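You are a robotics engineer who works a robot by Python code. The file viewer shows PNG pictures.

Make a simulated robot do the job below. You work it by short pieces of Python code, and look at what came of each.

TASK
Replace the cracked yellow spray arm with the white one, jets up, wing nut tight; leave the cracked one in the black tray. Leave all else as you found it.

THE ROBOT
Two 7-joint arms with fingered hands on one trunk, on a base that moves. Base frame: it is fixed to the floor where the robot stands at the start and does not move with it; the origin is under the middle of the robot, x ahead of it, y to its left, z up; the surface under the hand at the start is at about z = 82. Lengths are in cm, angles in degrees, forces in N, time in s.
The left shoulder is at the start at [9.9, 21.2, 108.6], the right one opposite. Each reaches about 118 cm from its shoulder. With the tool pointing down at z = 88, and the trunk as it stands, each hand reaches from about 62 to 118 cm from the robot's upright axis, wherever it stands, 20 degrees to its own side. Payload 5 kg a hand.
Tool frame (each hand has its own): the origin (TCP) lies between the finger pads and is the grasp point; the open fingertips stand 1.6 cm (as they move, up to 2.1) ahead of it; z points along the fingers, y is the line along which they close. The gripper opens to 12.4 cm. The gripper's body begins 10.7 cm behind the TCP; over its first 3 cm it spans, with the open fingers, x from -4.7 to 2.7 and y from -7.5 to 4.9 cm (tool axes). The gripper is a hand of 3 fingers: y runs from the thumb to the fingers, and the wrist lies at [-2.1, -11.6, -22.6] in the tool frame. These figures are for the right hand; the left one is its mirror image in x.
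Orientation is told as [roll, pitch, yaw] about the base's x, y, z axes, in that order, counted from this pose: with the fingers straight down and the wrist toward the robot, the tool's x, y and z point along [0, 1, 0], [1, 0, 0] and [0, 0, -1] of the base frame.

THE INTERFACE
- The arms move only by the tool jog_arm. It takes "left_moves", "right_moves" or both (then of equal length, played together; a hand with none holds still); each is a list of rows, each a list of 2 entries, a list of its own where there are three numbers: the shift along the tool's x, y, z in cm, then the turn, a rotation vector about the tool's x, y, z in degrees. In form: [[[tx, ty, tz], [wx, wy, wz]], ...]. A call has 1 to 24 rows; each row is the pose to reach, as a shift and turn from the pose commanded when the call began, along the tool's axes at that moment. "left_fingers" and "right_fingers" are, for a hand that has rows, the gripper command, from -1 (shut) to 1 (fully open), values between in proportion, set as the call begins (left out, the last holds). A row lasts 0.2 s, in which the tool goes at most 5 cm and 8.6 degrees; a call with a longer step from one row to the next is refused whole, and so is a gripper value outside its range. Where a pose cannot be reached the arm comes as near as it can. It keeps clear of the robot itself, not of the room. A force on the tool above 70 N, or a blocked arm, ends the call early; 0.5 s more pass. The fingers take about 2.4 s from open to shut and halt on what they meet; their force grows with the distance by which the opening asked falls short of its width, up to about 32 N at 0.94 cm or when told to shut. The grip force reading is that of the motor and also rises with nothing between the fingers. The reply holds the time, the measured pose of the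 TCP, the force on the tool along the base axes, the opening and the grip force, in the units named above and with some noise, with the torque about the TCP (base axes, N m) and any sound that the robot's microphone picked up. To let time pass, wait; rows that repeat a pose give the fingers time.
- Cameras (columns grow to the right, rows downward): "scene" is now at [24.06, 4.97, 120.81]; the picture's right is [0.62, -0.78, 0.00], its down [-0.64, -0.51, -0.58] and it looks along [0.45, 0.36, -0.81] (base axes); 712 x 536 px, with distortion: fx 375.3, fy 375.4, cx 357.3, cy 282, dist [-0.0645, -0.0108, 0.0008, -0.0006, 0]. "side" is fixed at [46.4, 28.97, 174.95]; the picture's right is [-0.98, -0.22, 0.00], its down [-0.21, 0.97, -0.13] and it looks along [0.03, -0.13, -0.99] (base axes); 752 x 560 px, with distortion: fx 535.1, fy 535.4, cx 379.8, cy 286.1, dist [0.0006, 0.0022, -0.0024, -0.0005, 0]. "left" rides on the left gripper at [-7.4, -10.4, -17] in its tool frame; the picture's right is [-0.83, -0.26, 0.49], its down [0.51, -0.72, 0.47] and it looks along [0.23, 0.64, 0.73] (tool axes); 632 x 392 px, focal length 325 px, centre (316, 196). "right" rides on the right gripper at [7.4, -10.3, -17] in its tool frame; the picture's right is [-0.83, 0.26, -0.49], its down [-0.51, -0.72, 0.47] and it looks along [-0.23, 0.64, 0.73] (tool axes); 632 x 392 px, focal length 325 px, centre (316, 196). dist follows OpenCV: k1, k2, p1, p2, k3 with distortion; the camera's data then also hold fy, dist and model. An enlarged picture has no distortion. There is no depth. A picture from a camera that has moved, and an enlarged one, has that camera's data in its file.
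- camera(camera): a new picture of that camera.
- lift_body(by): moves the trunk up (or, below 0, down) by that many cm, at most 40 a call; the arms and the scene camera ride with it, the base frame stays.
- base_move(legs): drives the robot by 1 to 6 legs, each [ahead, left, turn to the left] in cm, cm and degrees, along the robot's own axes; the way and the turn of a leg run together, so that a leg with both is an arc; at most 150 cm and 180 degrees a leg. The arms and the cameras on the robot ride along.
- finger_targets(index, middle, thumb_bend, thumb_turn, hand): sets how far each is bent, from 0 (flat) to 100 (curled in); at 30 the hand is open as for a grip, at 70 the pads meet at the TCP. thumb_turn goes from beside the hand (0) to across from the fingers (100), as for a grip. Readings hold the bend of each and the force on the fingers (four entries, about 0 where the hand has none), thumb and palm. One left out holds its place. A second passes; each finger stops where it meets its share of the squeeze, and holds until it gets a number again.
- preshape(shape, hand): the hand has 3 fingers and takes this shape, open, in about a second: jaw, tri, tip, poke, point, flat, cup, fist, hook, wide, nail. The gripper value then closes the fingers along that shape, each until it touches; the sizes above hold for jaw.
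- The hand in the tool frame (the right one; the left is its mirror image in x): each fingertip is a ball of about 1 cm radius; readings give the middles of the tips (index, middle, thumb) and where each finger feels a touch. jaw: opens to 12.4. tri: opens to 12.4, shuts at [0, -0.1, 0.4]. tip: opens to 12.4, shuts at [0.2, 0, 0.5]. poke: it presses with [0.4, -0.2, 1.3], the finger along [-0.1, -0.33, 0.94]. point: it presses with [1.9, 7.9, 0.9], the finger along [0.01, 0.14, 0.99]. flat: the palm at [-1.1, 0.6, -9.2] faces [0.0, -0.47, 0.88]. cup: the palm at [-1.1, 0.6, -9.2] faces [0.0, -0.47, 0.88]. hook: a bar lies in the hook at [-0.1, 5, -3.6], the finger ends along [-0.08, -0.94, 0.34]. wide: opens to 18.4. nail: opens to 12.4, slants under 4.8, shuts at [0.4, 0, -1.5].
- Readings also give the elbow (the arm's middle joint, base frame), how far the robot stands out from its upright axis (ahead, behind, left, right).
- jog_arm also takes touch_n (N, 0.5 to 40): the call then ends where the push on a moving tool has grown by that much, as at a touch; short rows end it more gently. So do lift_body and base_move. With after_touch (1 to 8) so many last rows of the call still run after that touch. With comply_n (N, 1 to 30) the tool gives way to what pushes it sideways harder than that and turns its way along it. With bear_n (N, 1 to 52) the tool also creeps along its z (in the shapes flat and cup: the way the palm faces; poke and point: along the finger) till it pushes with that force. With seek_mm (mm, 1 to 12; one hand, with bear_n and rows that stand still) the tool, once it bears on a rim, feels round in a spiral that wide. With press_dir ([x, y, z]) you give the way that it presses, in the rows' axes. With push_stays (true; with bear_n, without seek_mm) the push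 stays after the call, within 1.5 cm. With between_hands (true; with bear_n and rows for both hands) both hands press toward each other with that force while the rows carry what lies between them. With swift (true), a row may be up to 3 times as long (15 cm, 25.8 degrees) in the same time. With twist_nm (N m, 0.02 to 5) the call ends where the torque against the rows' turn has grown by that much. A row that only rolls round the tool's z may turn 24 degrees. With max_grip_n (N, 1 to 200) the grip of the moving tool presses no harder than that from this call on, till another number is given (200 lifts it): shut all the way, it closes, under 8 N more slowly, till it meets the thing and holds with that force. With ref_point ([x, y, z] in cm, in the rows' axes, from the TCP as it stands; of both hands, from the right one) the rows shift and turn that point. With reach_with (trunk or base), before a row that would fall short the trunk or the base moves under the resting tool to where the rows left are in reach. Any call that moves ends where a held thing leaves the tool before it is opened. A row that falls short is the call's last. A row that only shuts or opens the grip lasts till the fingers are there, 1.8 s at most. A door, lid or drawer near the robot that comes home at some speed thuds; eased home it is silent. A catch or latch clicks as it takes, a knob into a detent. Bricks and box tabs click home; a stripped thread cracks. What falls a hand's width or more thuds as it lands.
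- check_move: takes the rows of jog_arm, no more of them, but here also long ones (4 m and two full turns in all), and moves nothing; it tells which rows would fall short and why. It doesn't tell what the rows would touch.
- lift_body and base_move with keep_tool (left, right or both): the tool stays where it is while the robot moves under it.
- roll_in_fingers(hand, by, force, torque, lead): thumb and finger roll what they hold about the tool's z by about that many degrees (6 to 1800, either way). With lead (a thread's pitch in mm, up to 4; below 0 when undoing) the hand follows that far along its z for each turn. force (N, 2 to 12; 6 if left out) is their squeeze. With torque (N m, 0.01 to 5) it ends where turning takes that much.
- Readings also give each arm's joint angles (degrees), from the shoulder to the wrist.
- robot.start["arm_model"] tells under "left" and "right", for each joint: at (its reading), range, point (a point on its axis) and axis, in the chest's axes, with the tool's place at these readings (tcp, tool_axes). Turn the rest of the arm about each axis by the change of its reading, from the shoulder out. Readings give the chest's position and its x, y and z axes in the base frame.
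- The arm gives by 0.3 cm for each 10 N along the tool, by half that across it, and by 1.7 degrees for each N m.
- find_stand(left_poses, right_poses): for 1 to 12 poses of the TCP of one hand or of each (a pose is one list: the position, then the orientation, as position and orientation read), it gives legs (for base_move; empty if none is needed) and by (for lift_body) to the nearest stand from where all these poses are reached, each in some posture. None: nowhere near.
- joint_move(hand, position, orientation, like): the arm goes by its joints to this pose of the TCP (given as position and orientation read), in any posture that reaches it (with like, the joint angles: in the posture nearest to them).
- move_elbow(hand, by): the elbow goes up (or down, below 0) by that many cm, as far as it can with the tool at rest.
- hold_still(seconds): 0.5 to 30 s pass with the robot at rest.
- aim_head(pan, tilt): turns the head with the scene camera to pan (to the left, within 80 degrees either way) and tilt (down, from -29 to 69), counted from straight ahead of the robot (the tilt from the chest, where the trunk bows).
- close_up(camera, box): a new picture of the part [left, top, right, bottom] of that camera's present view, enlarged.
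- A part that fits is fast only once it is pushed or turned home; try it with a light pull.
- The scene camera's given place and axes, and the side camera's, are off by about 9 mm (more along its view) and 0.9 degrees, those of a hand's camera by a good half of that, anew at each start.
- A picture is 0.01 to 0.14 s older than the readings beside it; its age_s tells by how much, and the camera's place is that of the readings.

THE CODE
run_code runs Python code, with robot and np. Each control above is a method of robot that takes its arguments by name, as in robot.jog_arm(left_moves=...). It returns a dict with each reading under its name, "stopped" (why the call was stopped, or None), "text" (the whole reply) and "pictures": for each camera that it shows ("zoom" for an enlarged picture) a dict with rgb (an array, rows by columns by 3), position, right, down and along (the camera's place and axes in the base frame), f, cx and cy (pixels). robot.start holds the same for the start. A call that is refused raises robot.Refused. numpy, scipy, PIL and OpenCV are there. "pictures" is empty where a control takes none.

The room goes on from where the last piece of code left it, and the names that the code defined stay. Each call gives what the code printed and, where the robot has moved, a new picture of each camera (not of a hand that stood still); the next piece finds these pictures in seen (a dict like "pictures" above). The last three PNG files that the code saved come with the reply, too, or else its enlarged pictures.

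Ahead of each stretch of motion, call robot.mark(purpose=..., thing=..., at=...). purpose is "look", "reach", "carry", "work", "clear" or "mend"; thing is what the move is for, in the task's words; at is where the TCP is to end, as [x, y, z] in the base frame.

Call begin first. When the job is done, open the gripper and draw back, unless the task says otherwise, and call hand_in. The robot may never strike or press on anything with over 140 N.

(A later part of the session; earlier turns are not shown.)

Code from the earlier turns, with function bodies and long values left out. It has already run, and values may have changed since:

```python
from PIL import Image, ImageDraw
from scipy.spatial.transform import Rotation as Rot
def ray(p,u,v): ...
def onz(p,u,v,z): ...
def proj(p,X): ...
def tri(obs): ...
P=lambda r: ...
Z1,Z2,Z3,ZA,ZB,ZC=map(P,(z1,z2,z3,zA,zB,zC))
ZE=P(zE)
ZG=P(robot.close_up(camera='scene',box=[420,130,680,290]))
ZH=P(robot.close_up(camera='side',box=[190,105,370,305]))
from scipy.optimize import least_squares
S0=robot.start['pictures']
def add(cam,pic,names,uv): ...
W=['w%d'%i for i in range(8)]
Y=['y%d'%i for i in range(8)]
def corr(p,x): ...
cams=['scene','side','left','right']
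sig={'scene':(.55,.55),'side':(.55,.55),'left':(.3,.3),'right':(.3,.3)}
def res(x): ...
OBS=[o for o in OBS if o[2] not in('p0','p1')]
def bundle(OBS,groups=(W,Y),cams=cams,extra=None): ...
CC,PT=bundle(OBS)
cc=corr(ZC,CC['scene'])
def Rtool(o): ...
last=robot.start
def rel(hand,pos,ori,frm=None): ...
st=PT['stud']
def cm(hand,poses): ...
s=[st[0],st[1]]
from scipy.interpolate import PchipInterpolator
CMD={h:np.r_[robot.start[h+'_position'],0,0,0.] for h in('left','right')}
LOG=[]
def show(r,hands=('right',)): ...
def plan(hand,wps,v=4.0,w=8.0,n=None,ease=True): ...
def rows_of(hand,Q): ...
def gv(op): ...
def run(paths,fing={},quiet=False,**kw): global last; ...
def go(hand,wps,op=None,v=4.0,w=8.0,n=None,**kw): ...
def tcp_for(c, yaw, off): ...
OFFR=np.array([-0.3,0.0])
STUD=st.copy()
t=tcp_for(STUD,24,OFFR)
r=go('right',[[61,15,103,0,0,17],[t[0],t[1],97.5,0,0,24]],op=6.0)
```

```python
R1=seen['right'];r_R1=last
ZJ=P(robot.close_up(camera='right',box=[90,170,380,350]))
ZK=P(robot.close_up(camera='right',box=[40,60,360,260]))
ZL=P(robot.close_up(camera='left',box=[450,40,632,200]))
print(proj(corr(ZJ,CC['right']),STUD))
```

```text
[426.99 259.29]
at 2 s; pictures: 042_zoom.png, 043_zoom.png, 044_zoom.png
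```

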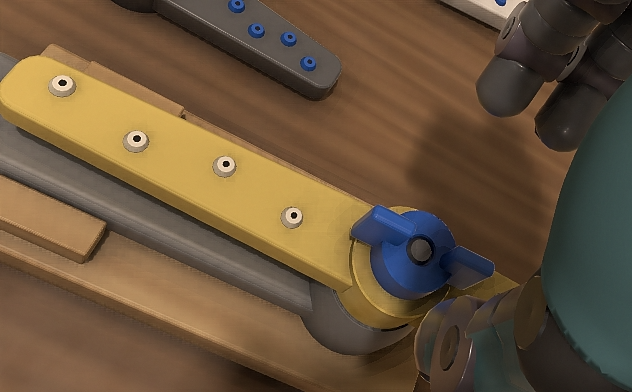

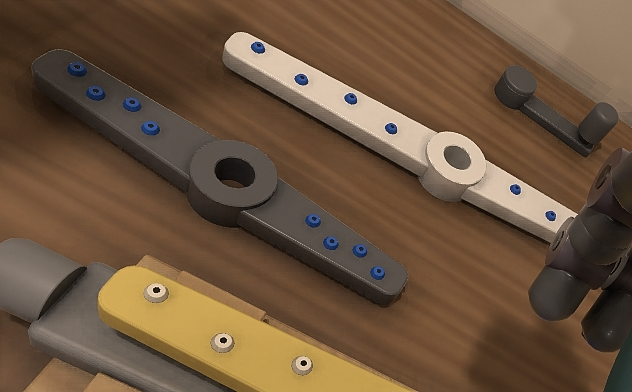

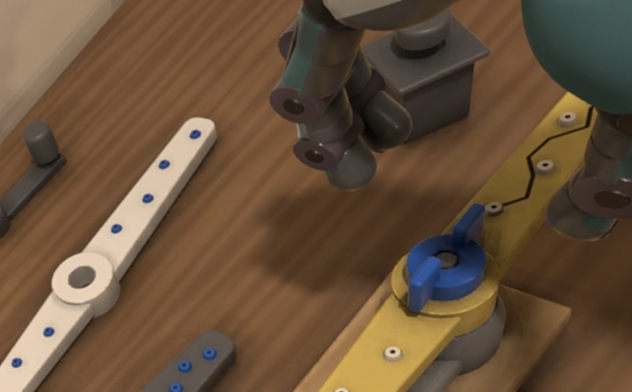

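```python
def corr2(p,x):
    q=dict(p);A=np.array([p['right'],p['down'],p['along']]).T
    q['position']=np.array(p['position'])+A@x[:3]
    A2=A@Rot.from_rotvec(np.radians(x[3:6])).as_matrix()
    q['right'],q['down'],q['along']=A2.T
    return q
def tips(r,h):
    R=Rtool(r[h+'_orientation']);return [np.array(r[h+'_position'])+R@np.array(t) for t in r[h+'_fingertips']]
KN=[] # cam,pic,X,u,v,sigma
def bundle2(groups=(W,Y),verbose=True):
    names=sorted({o[2] for o in OBS});idx={n:i for i,n in enumerate(names)}
    X0=np.array([tri([(o[1],o[3],o[4]) for o in OBS if o[2]==n])[0] for n in names])
    nc=24
    def res(x):
        r=[];C={c:x[6*i:6*i+6] for i,c in enumerate(cams)};X=x[nc:].reshape(-1,3);cache={}
        def cp(c,p):
            if id(p) not in cache:cache[id(p)]=corr2(p,C[c])
            return cache[id(p)]
        for c,p,n,u,v in OBS:
            s=5 if n[0] in 'tbc' else 1.5
            r+=list((proj(cp(c,p),X[idx[n]])-[u,v])/s)
        for c,p,Xk,u,v,s in KN:r+=list((proj(cp(c,p),Xk)-[u,v])/s)
        for c in cams:r+=list(C[c][:3]/(sig[c][0]*np.array([1,1,2])))+list(C[c][3:]/sig[c][1])
        for g in groups:
            z=np.array([X[idx[n]][2] for n in g]);r+=list((z-z.mean())/0.03)
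        return np.array(r)
    sol=least_squares(res,np.r_[np.zeros(nc),X0.ravel()]);r=res(sol.x)
    print('rms',np.sqrt(np.mean(r**2)))
    for i,o in enumerate(OBS+KN):
        if np.abs(r[2*i:2*i+2]).max()>1.6:print('res',o[0],o[2],r[2*i:2*i+2])
    cov=np.linalg.inv(sol.jac.T@sol.jac);i=nc+3*idx['stud'];print('stud sd',np.sqrt(np.diag(cov)[i:i+3]))
    return {c:sol.x[6*i:6*i+6] for i,c in enumerate(cams)},dict(zip(names,sol.x[nc:].reshape(-1,3)))
add('right',ZJ,Y[:4]+['stud'],[(62,83),(137,139),(225,165),(293,216),(420,250)])
add('right',ZK,W[:6]+['whub','ghub'],[(258,46),(302,78),(351,97),(391,127),(516,188),(551,215),(457,157),(233,172)])
C2,PT=bundle2();print(C2);print(PT['stud'],PT['whub'],PT['y0'],PT['y7'])
def overlay(p,c,pts,fn,rad=1.0,sc=2):
    q=corr2(p,C2[c]);im=Image.fromarray(p['rgb']).resize((p['rgb'].shape[1]*sc,p['rgb'].shape[0]*sc),Image.BICUBIC);d=ImageDraw.Draw(im)
    for X in pts:
        v=np.array(X)-q['position'];v/=np.linalg.norm(v);a=np.cross(v,[0,0,1.]);a/=np.linalg.norm(a);b=np.cross(v,a)
        pl=[tuple((proj(q,X+rad*(a*np.cos(t)+b*np.sin(t)))+.5)*sc) for t in np.linspace(0,2*np.pi,40)]
        d.line(pl,fill=(255,0,0),width=1);u=(proj(q,X)+.5)*sc;d.ellipse([u[0]-2,u[1]-2,u[0]+2,u[1]+2],fill=(0,255,0))
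    im.save(fn)
T=tips(r_R1,'right')
ZM=P(robot.close_up(camera='scene',box=[380,70,500,200]))
overlay(ZJ,'right',T,'o1.png');overlay(ZL,'left',T,'o2.png');overlay(ZM,'scene',T,'o3.png')
```

```text
rms 0.370846455684484
stud sd [0.32 0.19 0.4 ]
{'scene': array([-0.29, -0.41,  2.41,  0.19,  0.47,  0.02]), 'side': array([ 0.22, -0.38,  0.04, -0.23,  0.27,  0.01]), 'left': array([-0.38,  0.43, -0.78, -0.27, -0.15, -0.13]), 'right': array([ 0.07,  0.3 , -0.22, -0.3 ,  0.18,  0.5 ])}
[59.49 22.88 91.02] [75.15 36.27 84.52] [54.23 35.26 89.46] [64.8  10.51 89.46]
at 2 s; pictures: o1.png, o2.png, o3.png
```

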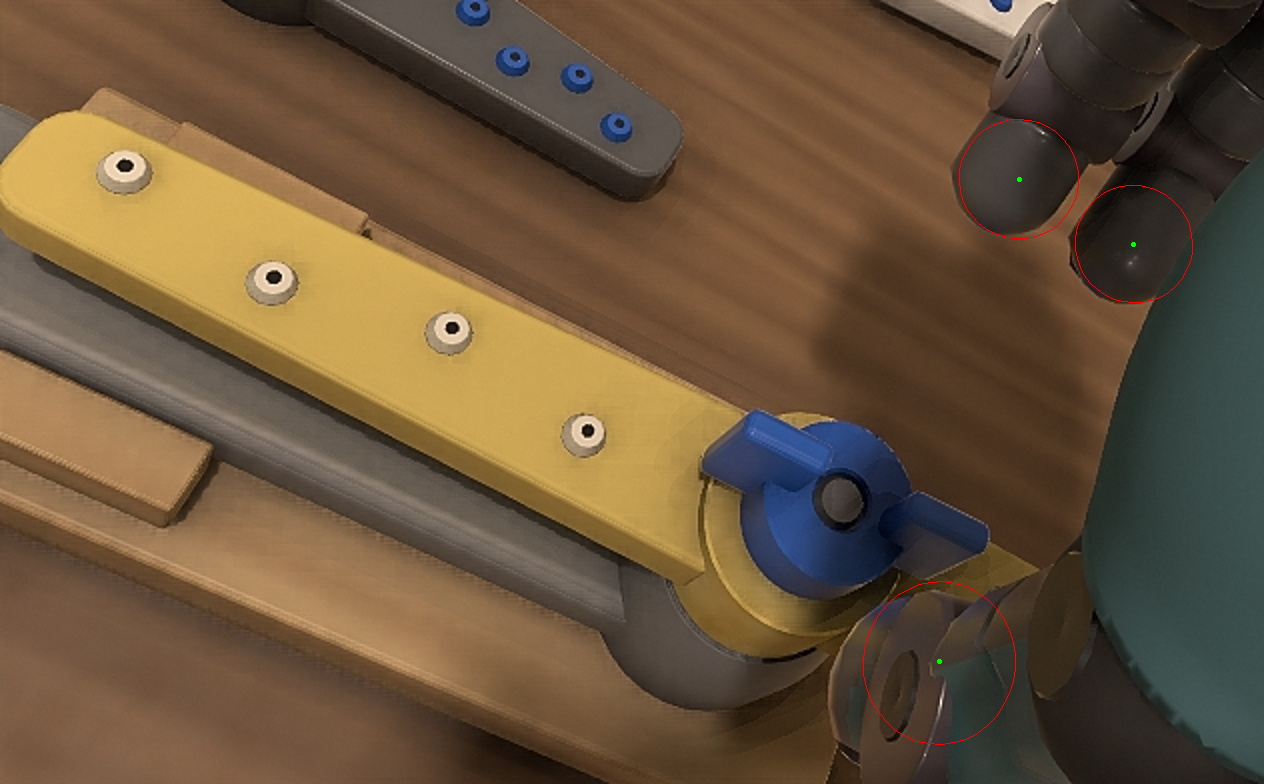

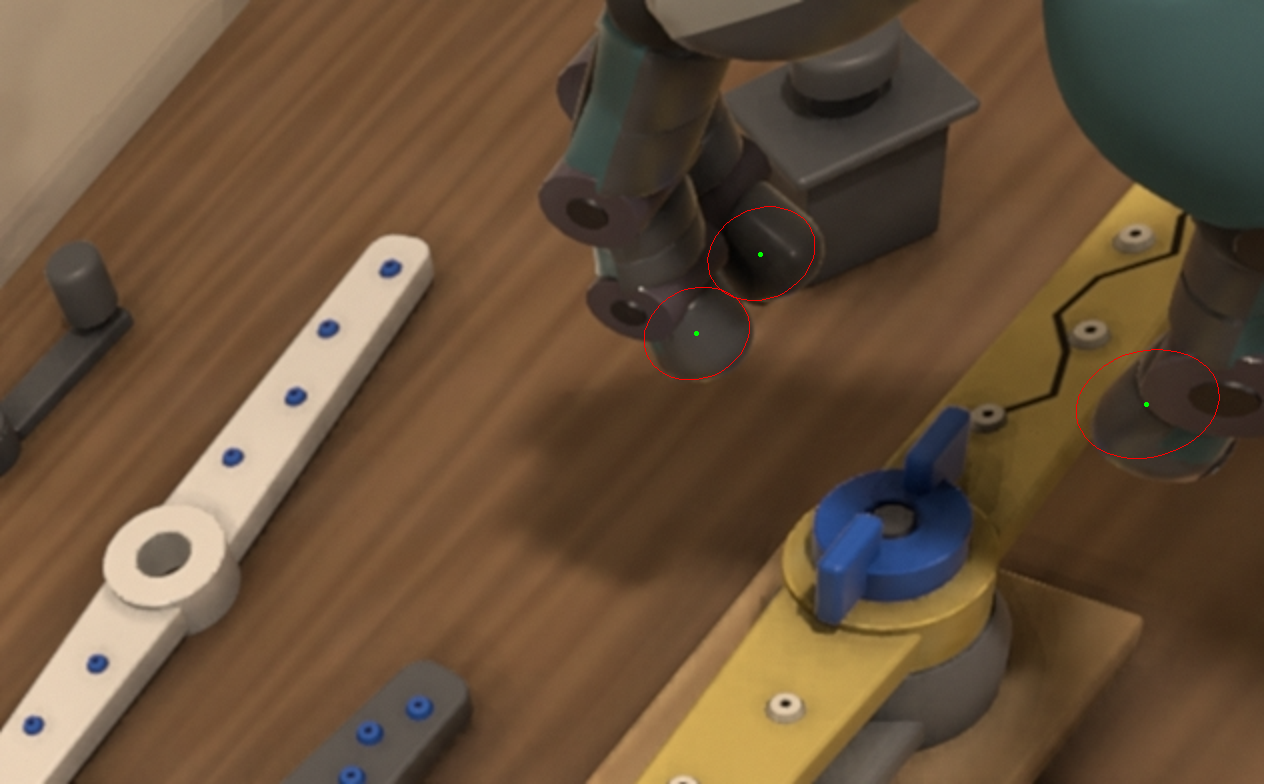

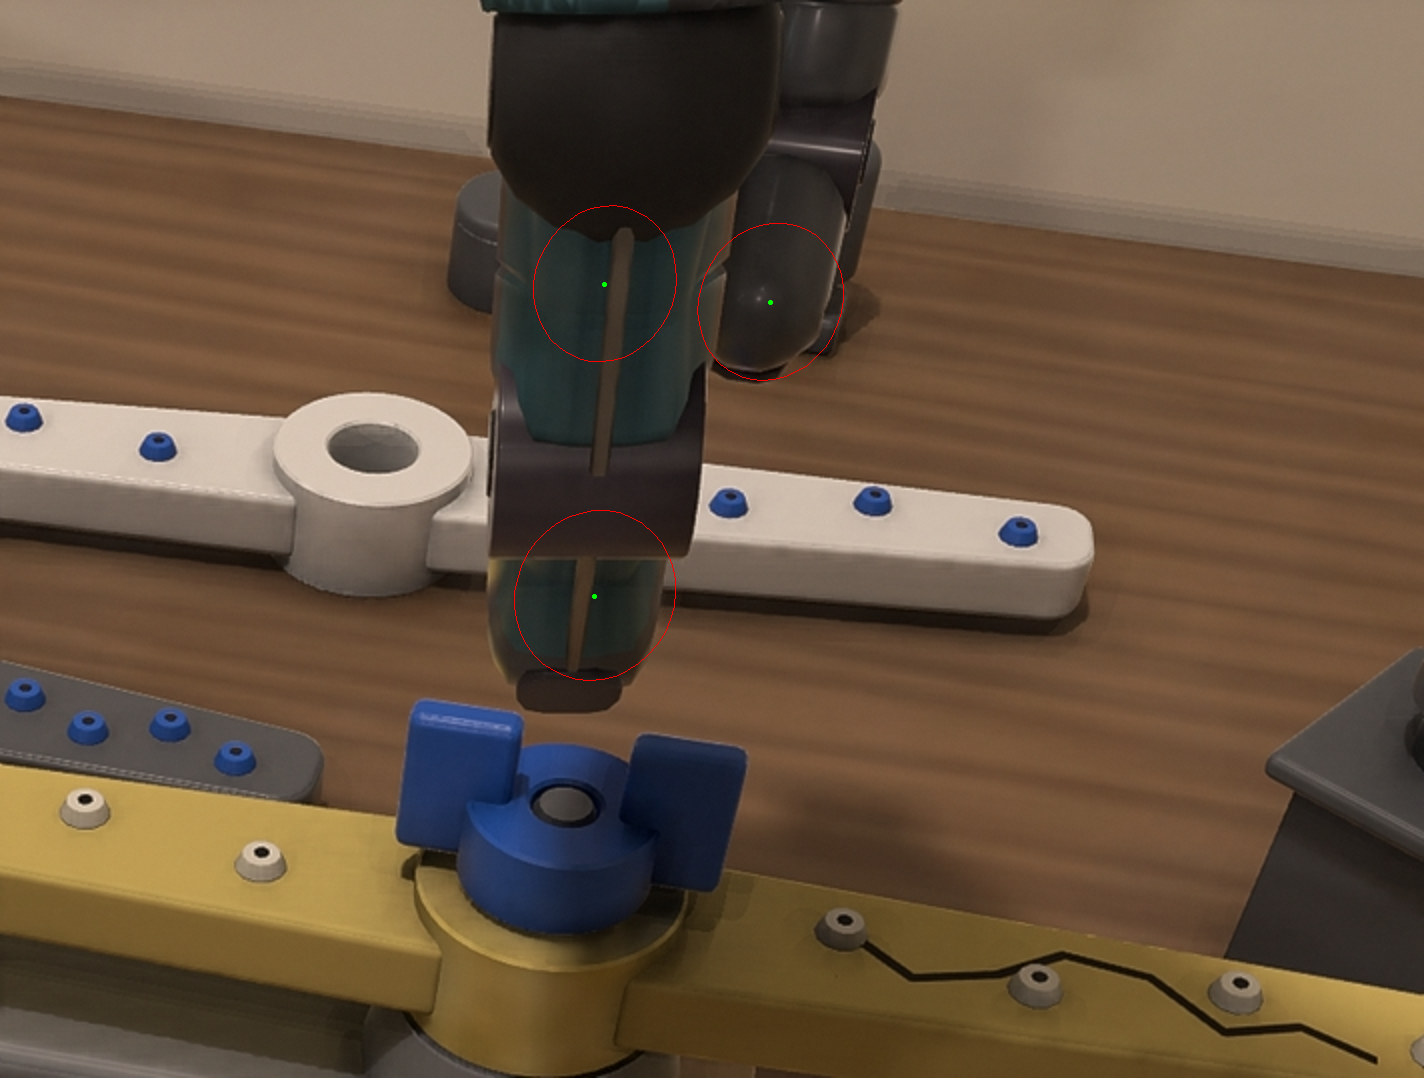

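```python
KN+=[('right',ZJ,T[0],505.5,88,2.5),('right',ZJ,T[1],563.5,122,2.5),('left',ZL,T[0],349.5,167,2.5),('left',ZL,T[1],383.5,124.5,2.5),('scene',ZM,T[1],381,149.5,4)]
C2,PT=bundle2();print(C2);print(PT['stud'],PT['whub'],PT['y0'],PT['y7'])
def circ(p,c,L,fn,sc=2,crop=None):
    q=corr2(p,C2[c]);im=Image.fromarray(p['rgb']).resize((p['rgb'].shape[1]*sc,p['rgb'].shape[0]*sc),Image.BICUBIC);d=ImageDraw.Draw(im)
    for (x,y,z,rad) in L:
        d.line([tuple((proj(q,[x+rad*np.cos(t),y+rad*np.sin(t),z])+.5)*sc) for t in np.linspace(0,2*np.pi,60)],fill=(255,0,0),width=1)
    if crop:im=im.crop([a*sc for a in crop])
    im.save(fn)
x,y,z=PT['stud'];wx,wy,wz=PT['whub']
L=[(x,y,z,.42),(x,y,z+.05,1.5),(x,y,z-1.15,1.5),(x,y,z-1.35,2.1),(x,y,z-3.75,2.1),(wx,wy,wz,2.1),(wx,wy,wz,.97),(wx,wy,wz-2.4,2.1)]
circ(Z1,'scene',L,'o1.png');circ(ZJ,'right',L,'o2.png',3,[280,170,540,380]);circ(ZM,'scene',L,'o3.png',2,[50,150,450,539])
```

```text
rms 0.3790098730982138
stud sd [0.11 0.05 0.13]
{'scene': array([-0.21, -0.36,  2.53,  0.25,  0.52,  0.07]), 'side': array([ 0.14, -0.42,  0.03, -0.23,  0.22,  0.07]), 'left': array([-0.39,  0.42, -0.61, -0.18, -0.15, -0.11]), 'right': array([ 0.15,  0.31, -0.05, -0.29,  0.19,  0.59])}
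[59.68 22.85 90.86] [75.4  36.26 84.37] [54.42 35.27 89.3 ] [64.99 10.45 89.3 ]
at 2 s; pictures: o1.png, o2.png, o3.png
```

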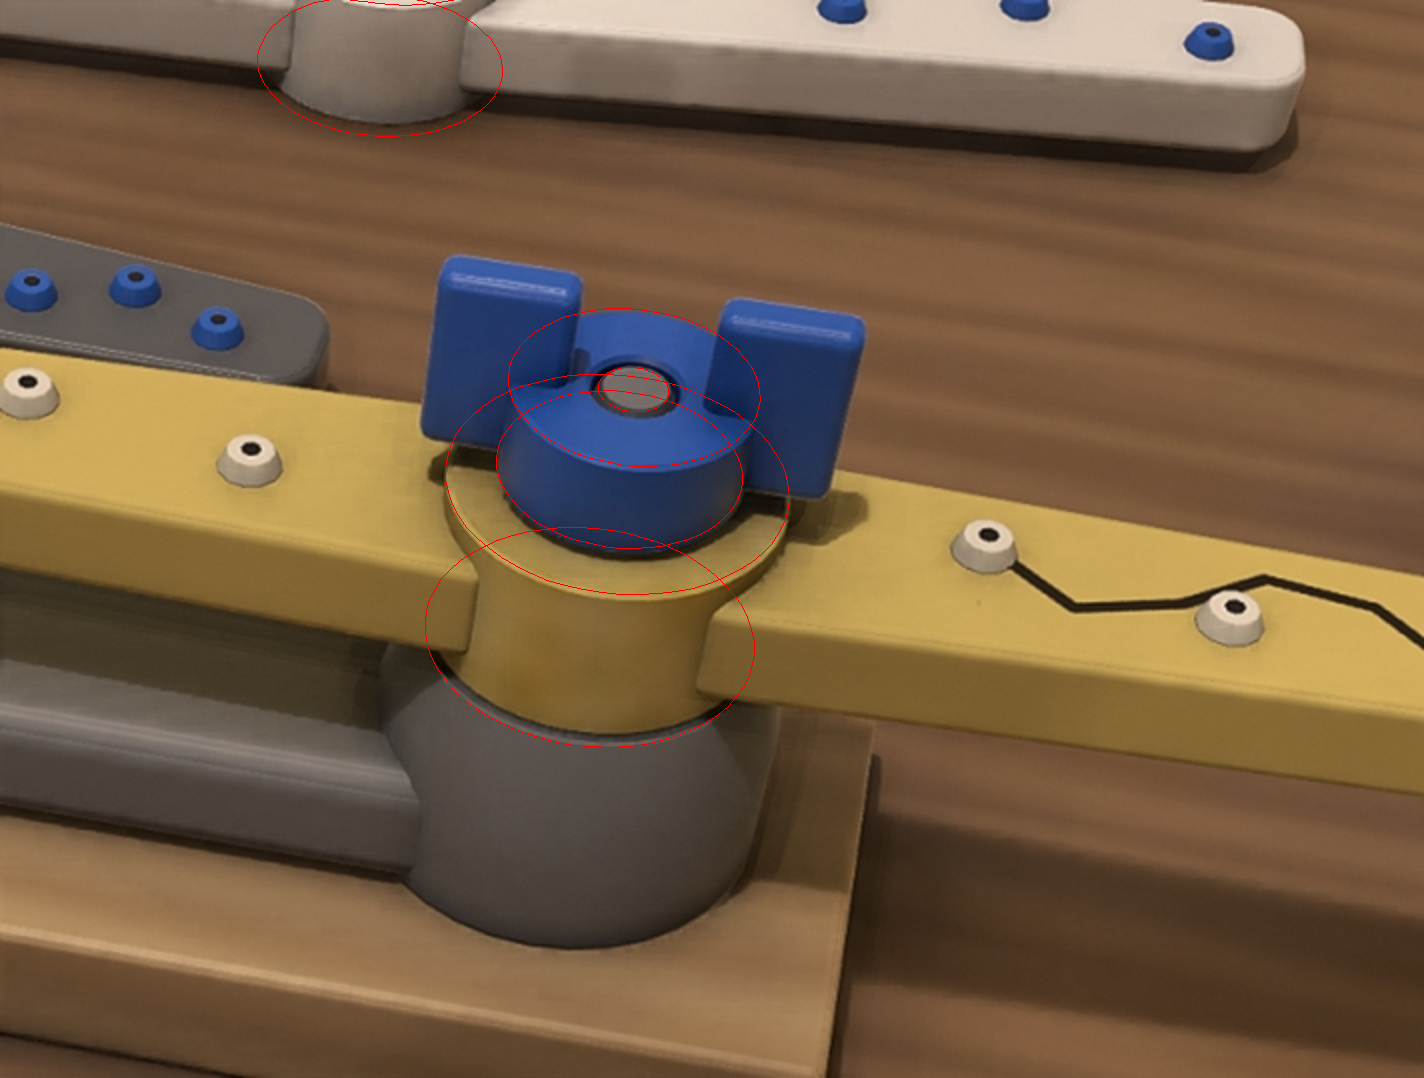

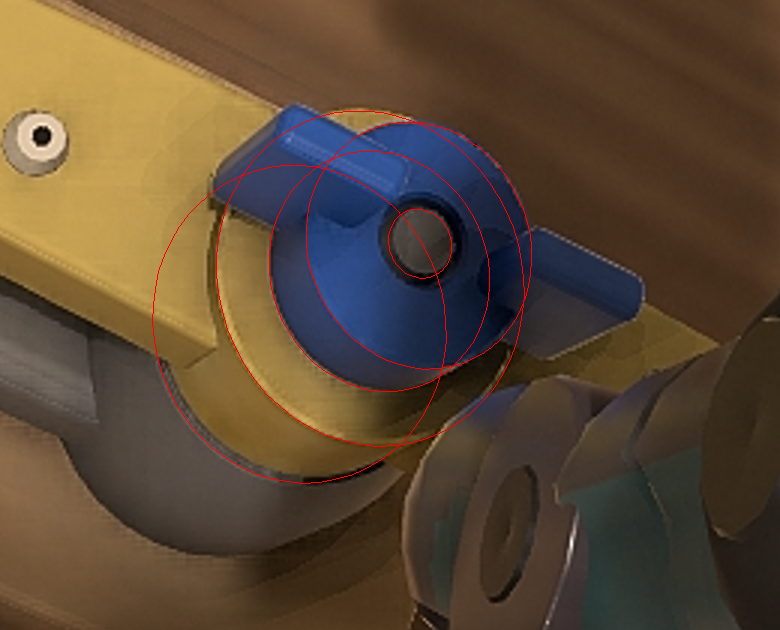

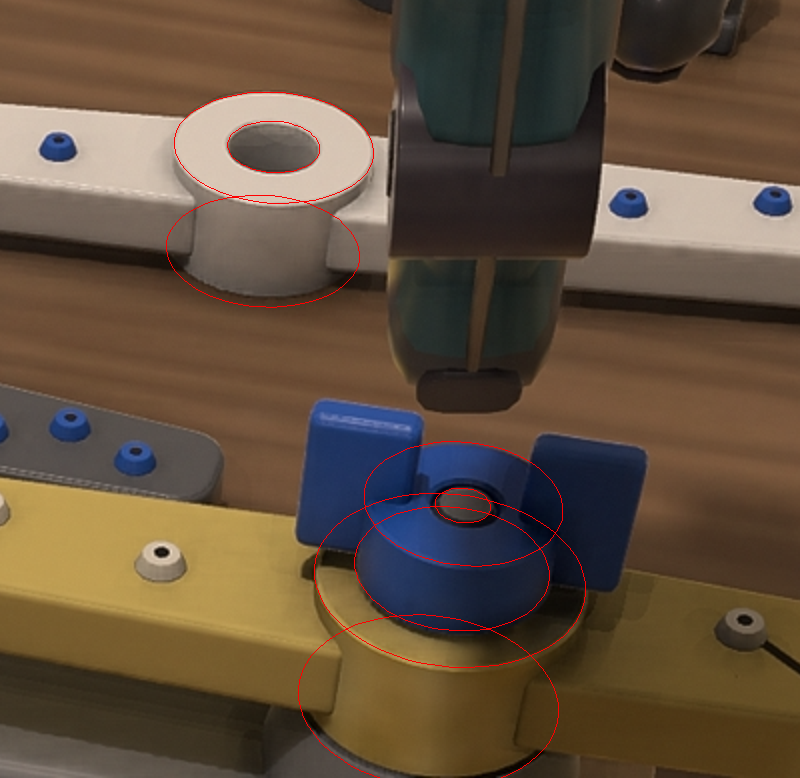

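```python
STUD=PT['stud'].copy()
t=tcp_for(STUD,24,OFFR)
robot.mark(purpose='reach',thing='wing nut',at=[t[0],t[1],91.05])
r=go('right',[[t[0],t[1],91.05,0,0,24]],op=4.6,v=1.6)
r=run({'right':[CMD['right']]*2},{'right':-1},max_grip_n=25)
print(tips(r,'right'))
print(r['text'][-900:])
a=robot.close_up(camera='right',box=[240,180,420,330]);b=robot.close_up(camera='left',box=[490,80,632,200]);c=robot.close_up(camera='scene',box=[370,120,490,220])
```

```text
t 3.9 stopped None
right pos [59.46, 23.1, 90.98] ori [0.0, 0.0, 24.1] F [0.3, -0.5, -0.4] T [-0.02, -0.01, 0.01] open 4.5 gf 0.1
   ff [0.0, 0.0, 0.0, 0.0, 0.0, 0.0] tips [[0.78, 3.26, 0.49], [-1.48, 3.28, 0.52], [-0.01, -3.4, 0.39]] q [126.4, 11.1, -83.7, 115.9, 56.4, -89.0, 79.4] elbow [57.81, -26.76, 108.97]
t 5.8 stopped None
right pos [59.45, 23.26, 91.02] ori [-0.1, -0.3, 24.1] F [0.4, 1.4, 0.0] T [0.13, -0.12, 0.03] open 1.93 gf 25.7
   ff [15.5, 5.8, 0.0, 0.0, 18.4, 0.1] tips [[0.88, 1.9, 0.47], [-1.56, 2.25, 0.43], [0.02, -1.81, 0.32]] q [126.4, 11.1, -83.7, 116.0, 56.2, -89.0, 79.5] elbow [57.51, -27.08, 109.27]
  > left_mean force: [-0.11, 0.06, -0.13]
  > right_mean force: [0.77, 0.52, 0.42]
  > right_touch: [[0.42, 1.61, 0.96], [-1.29, 1.64, 0.41], [-0.21, -0.99, 0.37]]
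[array([60.83, 24.84, 90.56]), array([62.14, 22.75, 90.6 ]), array([57.79, 22.54, 90.69])]
t_orientation: [-0.1, -0.3, 24.1]
right_wrist_force: [0.4, 1.4, 0.0]
right_mean force: [0.77, 0.52, 0.42]
right_wrist_torque: [0.13, -0.12, 0.03]
right_opening: 1.93
right_gripper_force: 25.7
right_shape: jaw
right_bend: [64.0, 63.0, 64.0, 100.0]
right_finger forces: [15.5, 5.8, 0.0, 0.0, 18.4, 0.1]
right_fingertips: [[0.88, 1.9, 0.47], [-1.56, 2.25, 0.43], [0.02, -1.81, 0.32]]
right_touch: [[0.42, 1.61, 0.96], [-1.29, 1.64, 0.41], [-0.21, -0.99, 0.37]]
right_joint angles: [126.4, 11.1, -83.7, 116.0, 56.2, -89.0, 79.5]
right_elbow: [57.51, -27.08, 109.27]
right joints allow a turn about the tool's z of: [120.0, -230.0]
trunk travel left (down, up): [-27.5, 28.8]
robot x, y, heading: [-0.08, 0.21, 0.3]
stands out: [67.0, 29.7, 77.3, 34.4]
chest position: [8.3, 0.05, 109.78]
chest axes: [[0.8067, 0.0, -0.5909], [-0.0001, 1.0, -0.0001], [0.5909, 0.0002, 0.8067]]
head pan, tilt: [38.4, 54.5]
at 6 s; pictures: scene, right, side, 048_zoom.png, 049_zoom.png, 050_zoom.png
```

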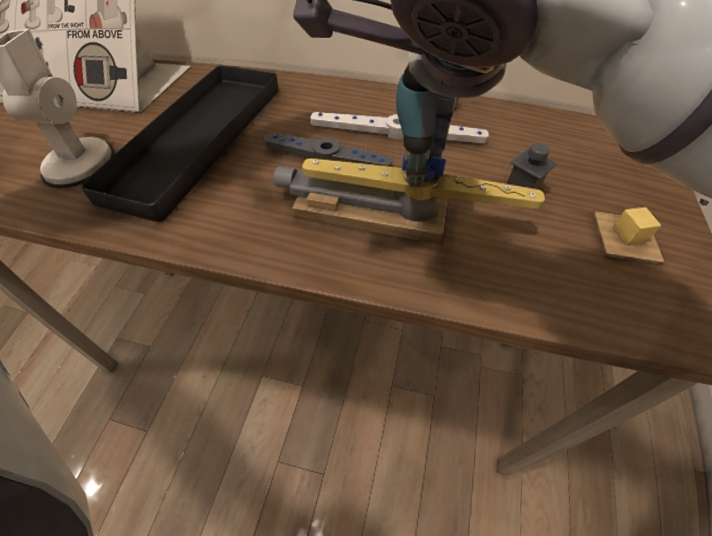

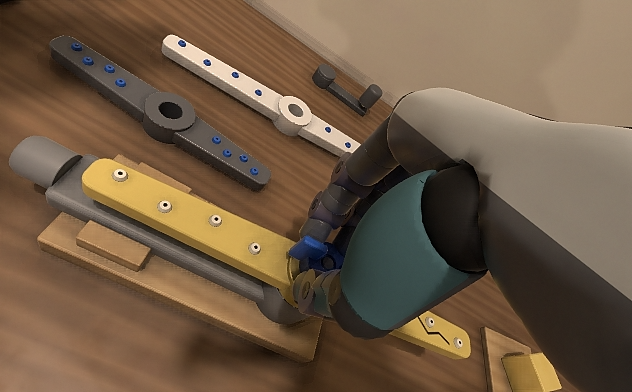

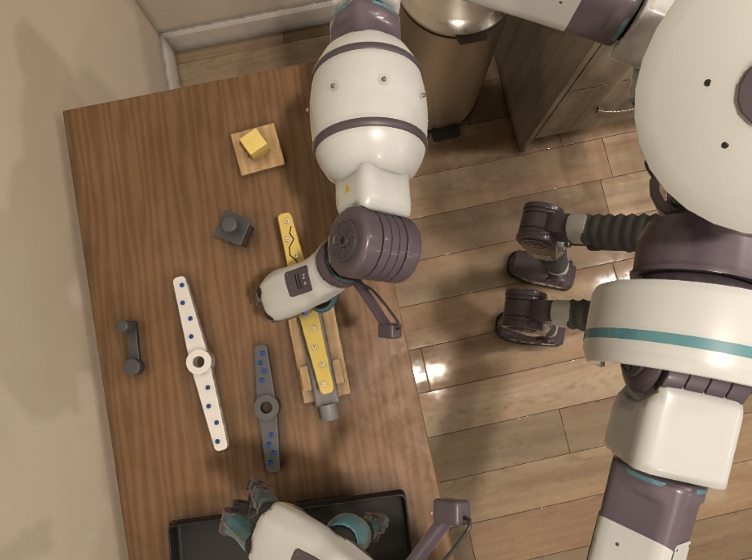

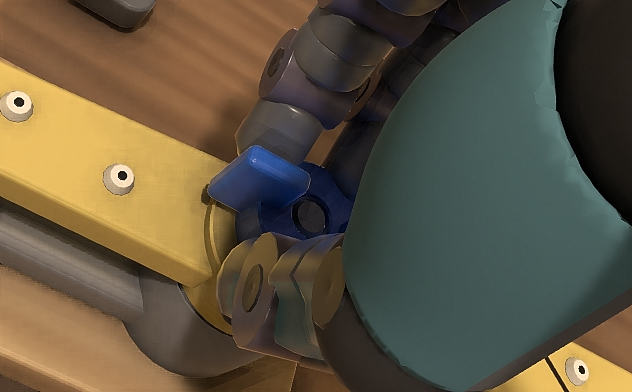

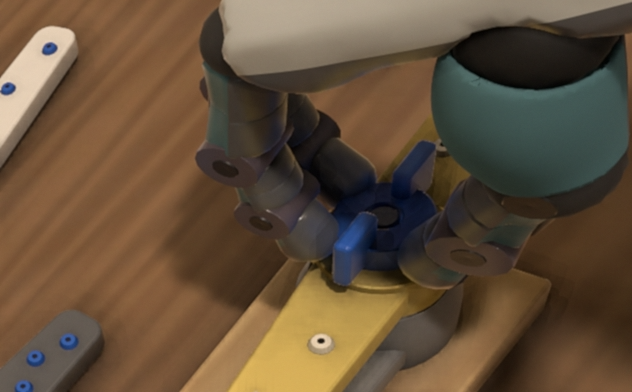

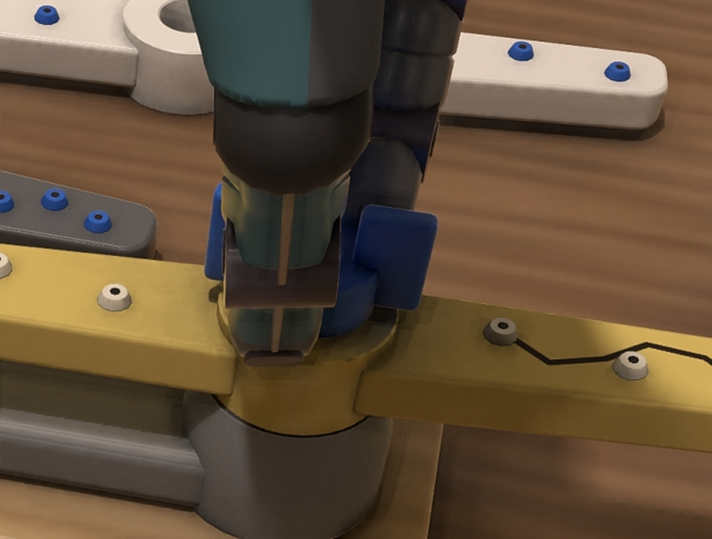

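```python
Za,Zb,Zc=P(a),P(b),P(c)
def cc_(p,c):return corr2(p,C2[c])
def intool(r,h,X):return Rtool(r[h+'_orientation']).T@(np.array(X)-r[h+'_position'])
X1=onz(cc_(Za,'right'),311,214,90.86);X2=onz(cc_(Zb,'left'),386,216,90.86)
print(X1,X2,intool(last,'right',X1),tri([(cc_(Za,'right'),311,214),(cc_(Zb,'left'),386,216)]))
T=tips(last,'right')
overlay(Zb,'left',T,'o2.png');overlay(Za,'right',T,'o1.png')
A=S0['side']['rgb'];Bq=seen['side']['rgb']
Image.fromarray(np.hstack([A[260:430,260:370],Bq[260:430,260:370]])).resize((1100,850),Image.BICUBIC).save('o3.png')
```

```text
[59.76 22.63 90.86] [59.62 22.8  90.86] [-0.7   0.03  0.16] (array([59.81, 22.65, 90.66]), [0.09, 0.09])
at 6 s; pictures: o2.png, o1.png, o3.png
```

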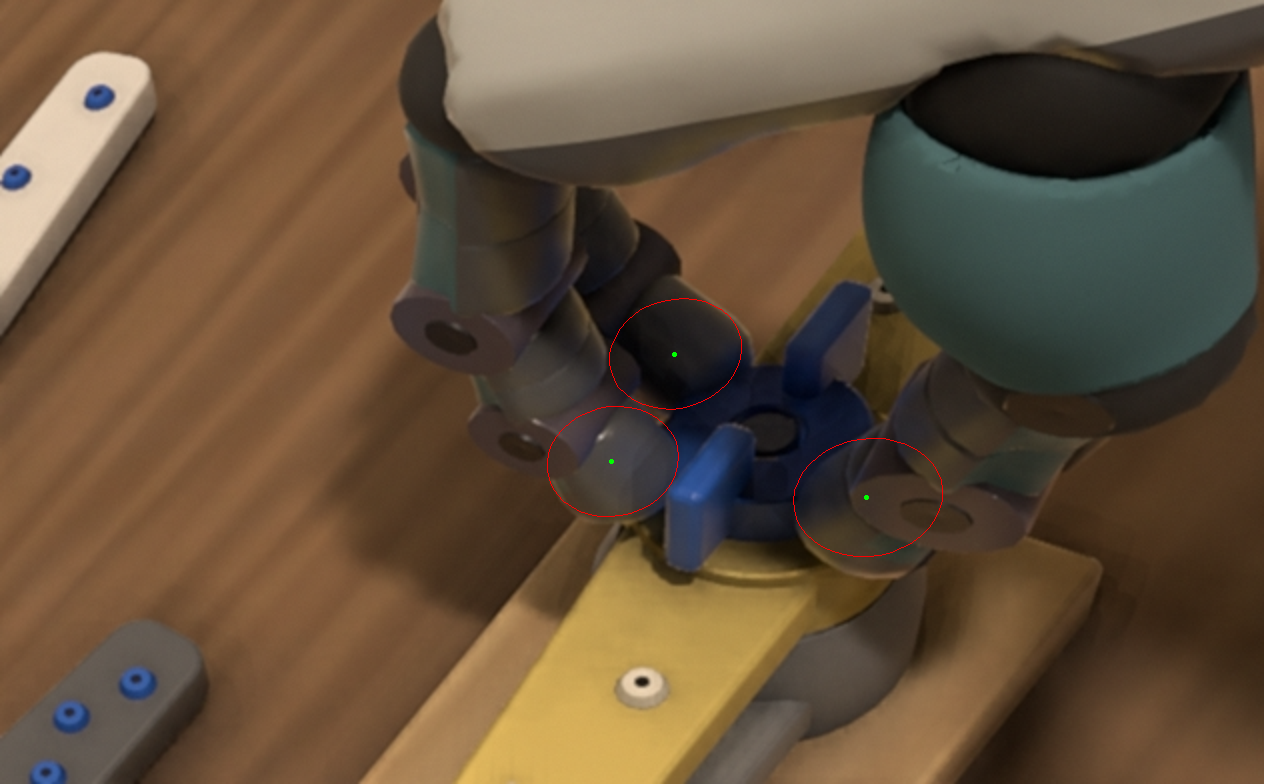

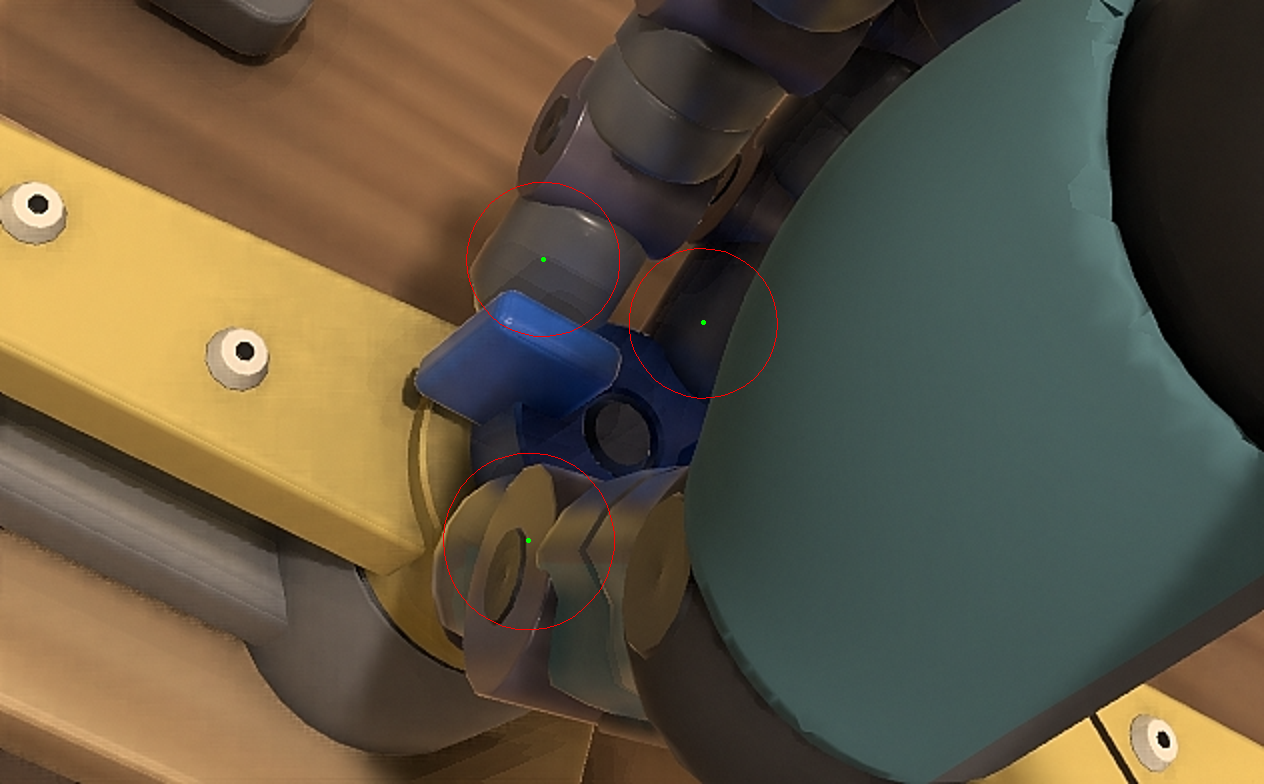

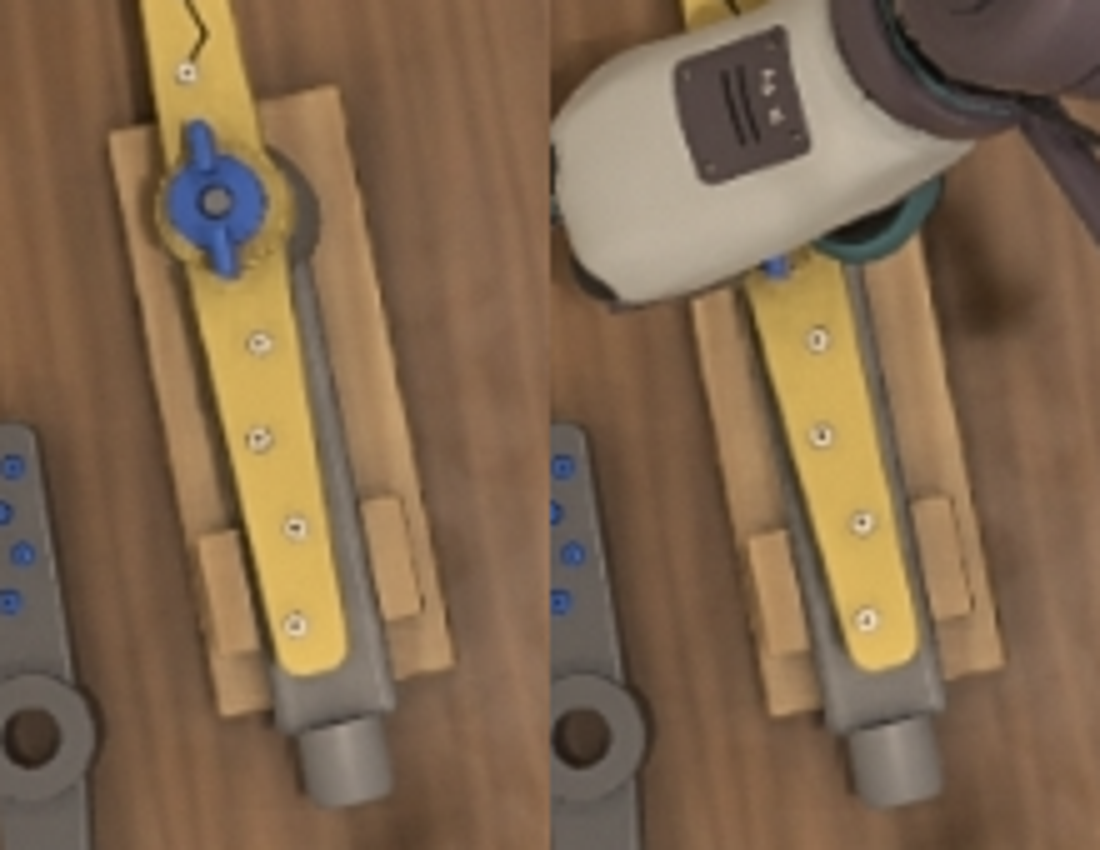

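```python
STUD=np.array([59.75,22.82,90.86])
def off_of(h,c=None):
    c=STUD if c is None else c
    return (Rtool([0,0,CMD[h][5]]).T@np.r_[c[:2]-CMD[h][:2],0])[:2]
def arc(h,y1,z1,w=8.4,off=None,bump=0,off1=None):
    y0,z0=CMD[h][5],CMD[h][2];o0=off_of(h) if off is None else off;o1=o0 if off1 is None else np.array(off1)
    n=int(np.ceil(abs(y1-y0)/w));Q=[]
    for s in np.arange(1,n+1)/n:
        y=y0+(y1-y0)*s;t=tcp_for(STUD,y,o0+(o1-o0)*s)
        Q.append([t[0],t[1],z0+(z1-z0)*s+bump*min(1,3*np.sin(np.pi*s)),0,0,y])
    return np.array(Q)
print(off_of('right'))
robot.mark(purpose='work',thing='wing nut',at=[59.7,22.9,91.1])
r=run({'right':arc('right',64,91.12,w=5)},twist_nm=0.8)
b=robot.close_up(camera='left',box=[490,80,632,200]);a=robot.close_up(camera='right',box=[240,180,420,330])
```

```text
[-0.35  0.05]
t 7.9 stopped None
right pos [59.06, 22.97, 91.0] ori [0.0, -0.3, 63.9] F [-6.5, -0.8, -0.7] T [0.05, -0.04, -0.04] open 1.83 gf 25.3
   ff [16.1, 11.9, 0.1, 0.1, 22.0, 0.0] tips [[0.89, 1.57, 0.42], [-1.56, 2.25, 0.43], [-0.08, -1.65, 0.27]] q [123.6, 17.7, -81.3, 113.4, 70.7, -66.6, 34.5] elbow [56.62, -32.53, 107.12]
  > right_touch: [[0.3, 1.18, 0.36], [-1.22, 1.64, 0.39], [-0.44, -1.13, 0.3]]
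at 8 s; pictures: scene, right, side, 053_zoom.png, 054_zoom.png
```

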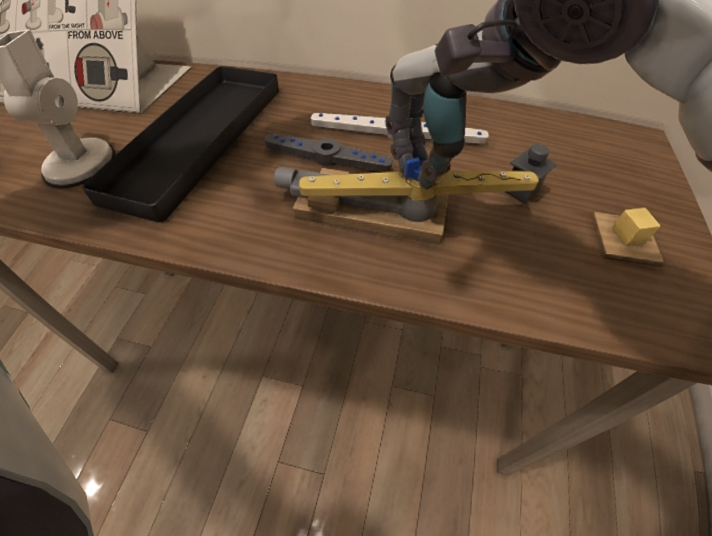

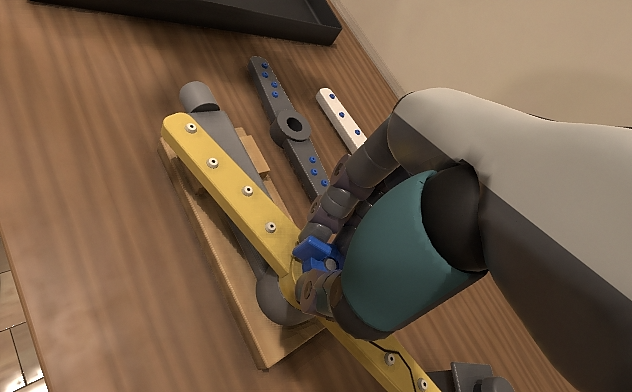

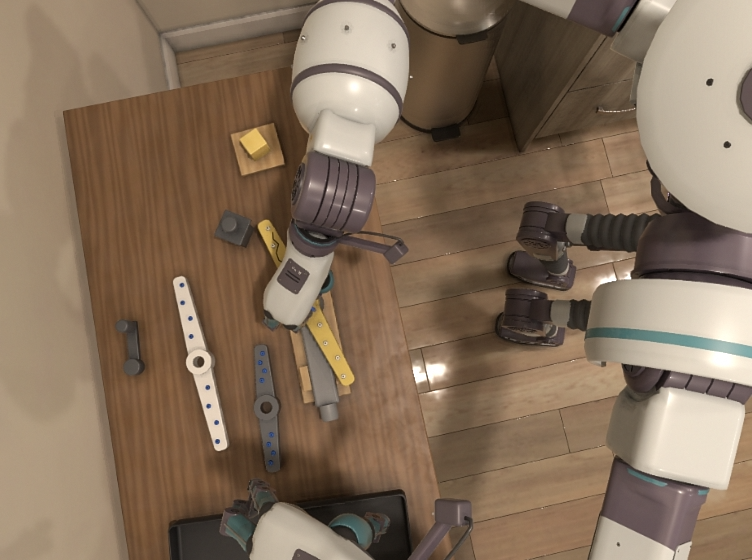

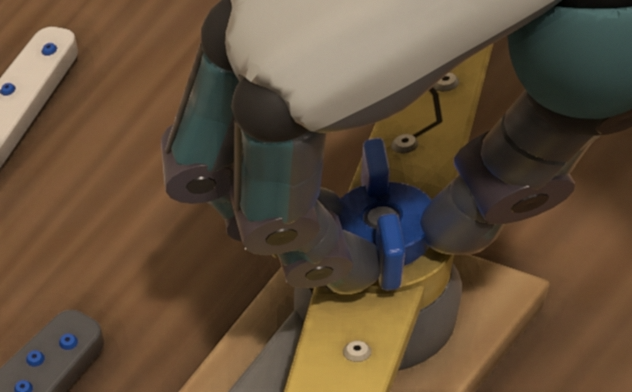

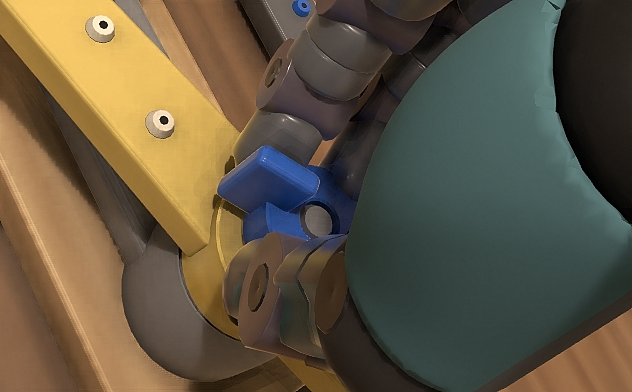

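```python
g,h_,e=cc_(ZG,'scene'),cc_(ZH,'side'),cc_(ZE,'right')
for n,o in dict(left=[(g,230,165),(h_,262,393),(e,144,237)],near=[(g,300,202),(h_,294,321),(e,186,266)],right=[(g,350,167),(h_,223,293),(e,228,236)],knob=[(g,305,128),(h_,231,335),(e,190,220)]).items():
    X,er=tri(o);d=X[:2]-STUD[:2];print(n,X,er,'r',np.linalg.norm(d),'ang',np.degrees(np.arctan2(d[1],d[0])))
X=onz(h_,398,300,89.0);d=X[:2]-STUD[:2];print('tip',X,np.linalg.norm(d),np.degrees(np.arctan2(d[1],d[0])))
sd=cc_(seen['side'],'side');X=onz(sd,263,221,89.0);d=X[:2]-STUD[:2];print('tip now',X,np.linalg.norm(d),np.degrees(np.arctan2(d[1],d[0])))
Za,Zb=P(a),P(b)
print(onz(cc_(Za,'right'),317,220,90.86),onz(cc_(Zb,'left'),381,217,90.86),intool(last,'right',onz(cc_(Za,'right'),317,220,90.86)))
q=cc_(Zb,'left');d=onz(q,374,145,92.25)-onz(q,393,250,92.25);print('wing normal',np.degrees(np.arctan2(d[1],d[0]))+90)
s1=robot.close_up(camera='scene',box=[380,120,580,230])
```

```text
left [72.7  15.94 87.21] [0.03, 0.04, 0.07] r 14.661004755204427 ang -27.998973113503773
near [71.78 11.58 87.58] [0.13, 0.21, 0.18] r 16.461128728510374 ang -43.04072268147122
right [76.39 10.6  87.42] [0.02, 0.05, 0.06] r 20.643035616459112 ang -36.28231470701806
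knob [74.64 13.39 89.65] [0.04, 0.05, 0.07] r 17.6266829025749 ang -32.330598064402295
tip [65.78  9.12 89.  ] 14.968004928525037 -66.22948376627379
tip now [69.41 11.44 89.  ] 14.930251367126749 -49.663194320886454
[59.91 22.49 90.86] [59.68 22.99 90.86] [-0.98 -0.06  0.14]
wing normal 60.6687435191329
at 8 s; pictures: 056_zoom.png
```

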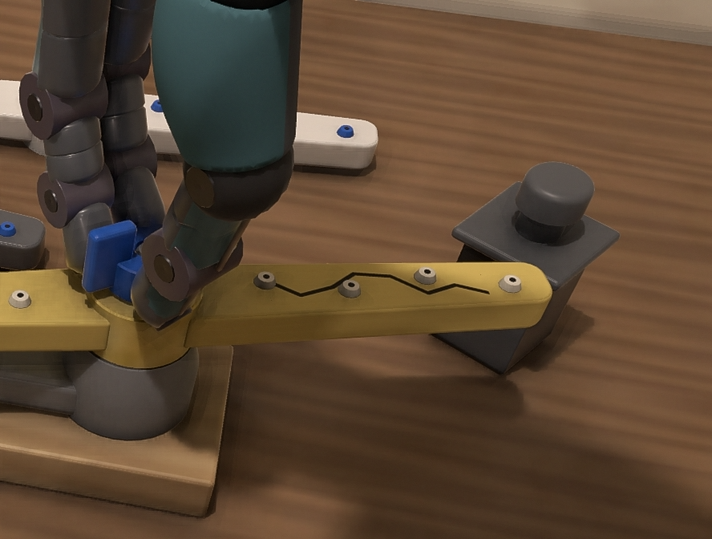

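```python
robot.mark(purpose='work',thing='wing nut',at=[59.6,22.9,91.3])
r=run({'right':arc('right',80,91.32,w=5.5,off1=(-0.15,0.05))},{'right':-1},max_grip_n=12)
b=robot.close_up(camera='left',box=[490,80,632,200]);s1=robot.close_up(camera='scene',box=[380,120,580,230])
```

```text
t 9.0 stopped None
right pos [59.14, 22.76, 91.08] ori [0.1, 0.0, 80.2] F [-9.6, -2.6, -4.1] T [-0.05, -0.01, -0.04] open 1.84 gf 12.6
   ff [10.0, 5.3, 0.0, 0.0, 11.9, 0.0] tips [[0.89, 1.57, 0.42], [-1.51, 2.24, 0.35], [-0.05, -1.98, 0.33]] q [121.9, 17.9, -79.3, 109.3, 82.2, -63.8, 11.8] elbow [56.45, -32.52, 105.67]
  > right_touch: [[0.34, 1.21, 0.48], [-1.26, 1.56, 0.37], [-0.39, -1.17, 0.25]]
at 9 s; pictures: scene, right, side, 058_zoom.png, 059_zoom.png
```

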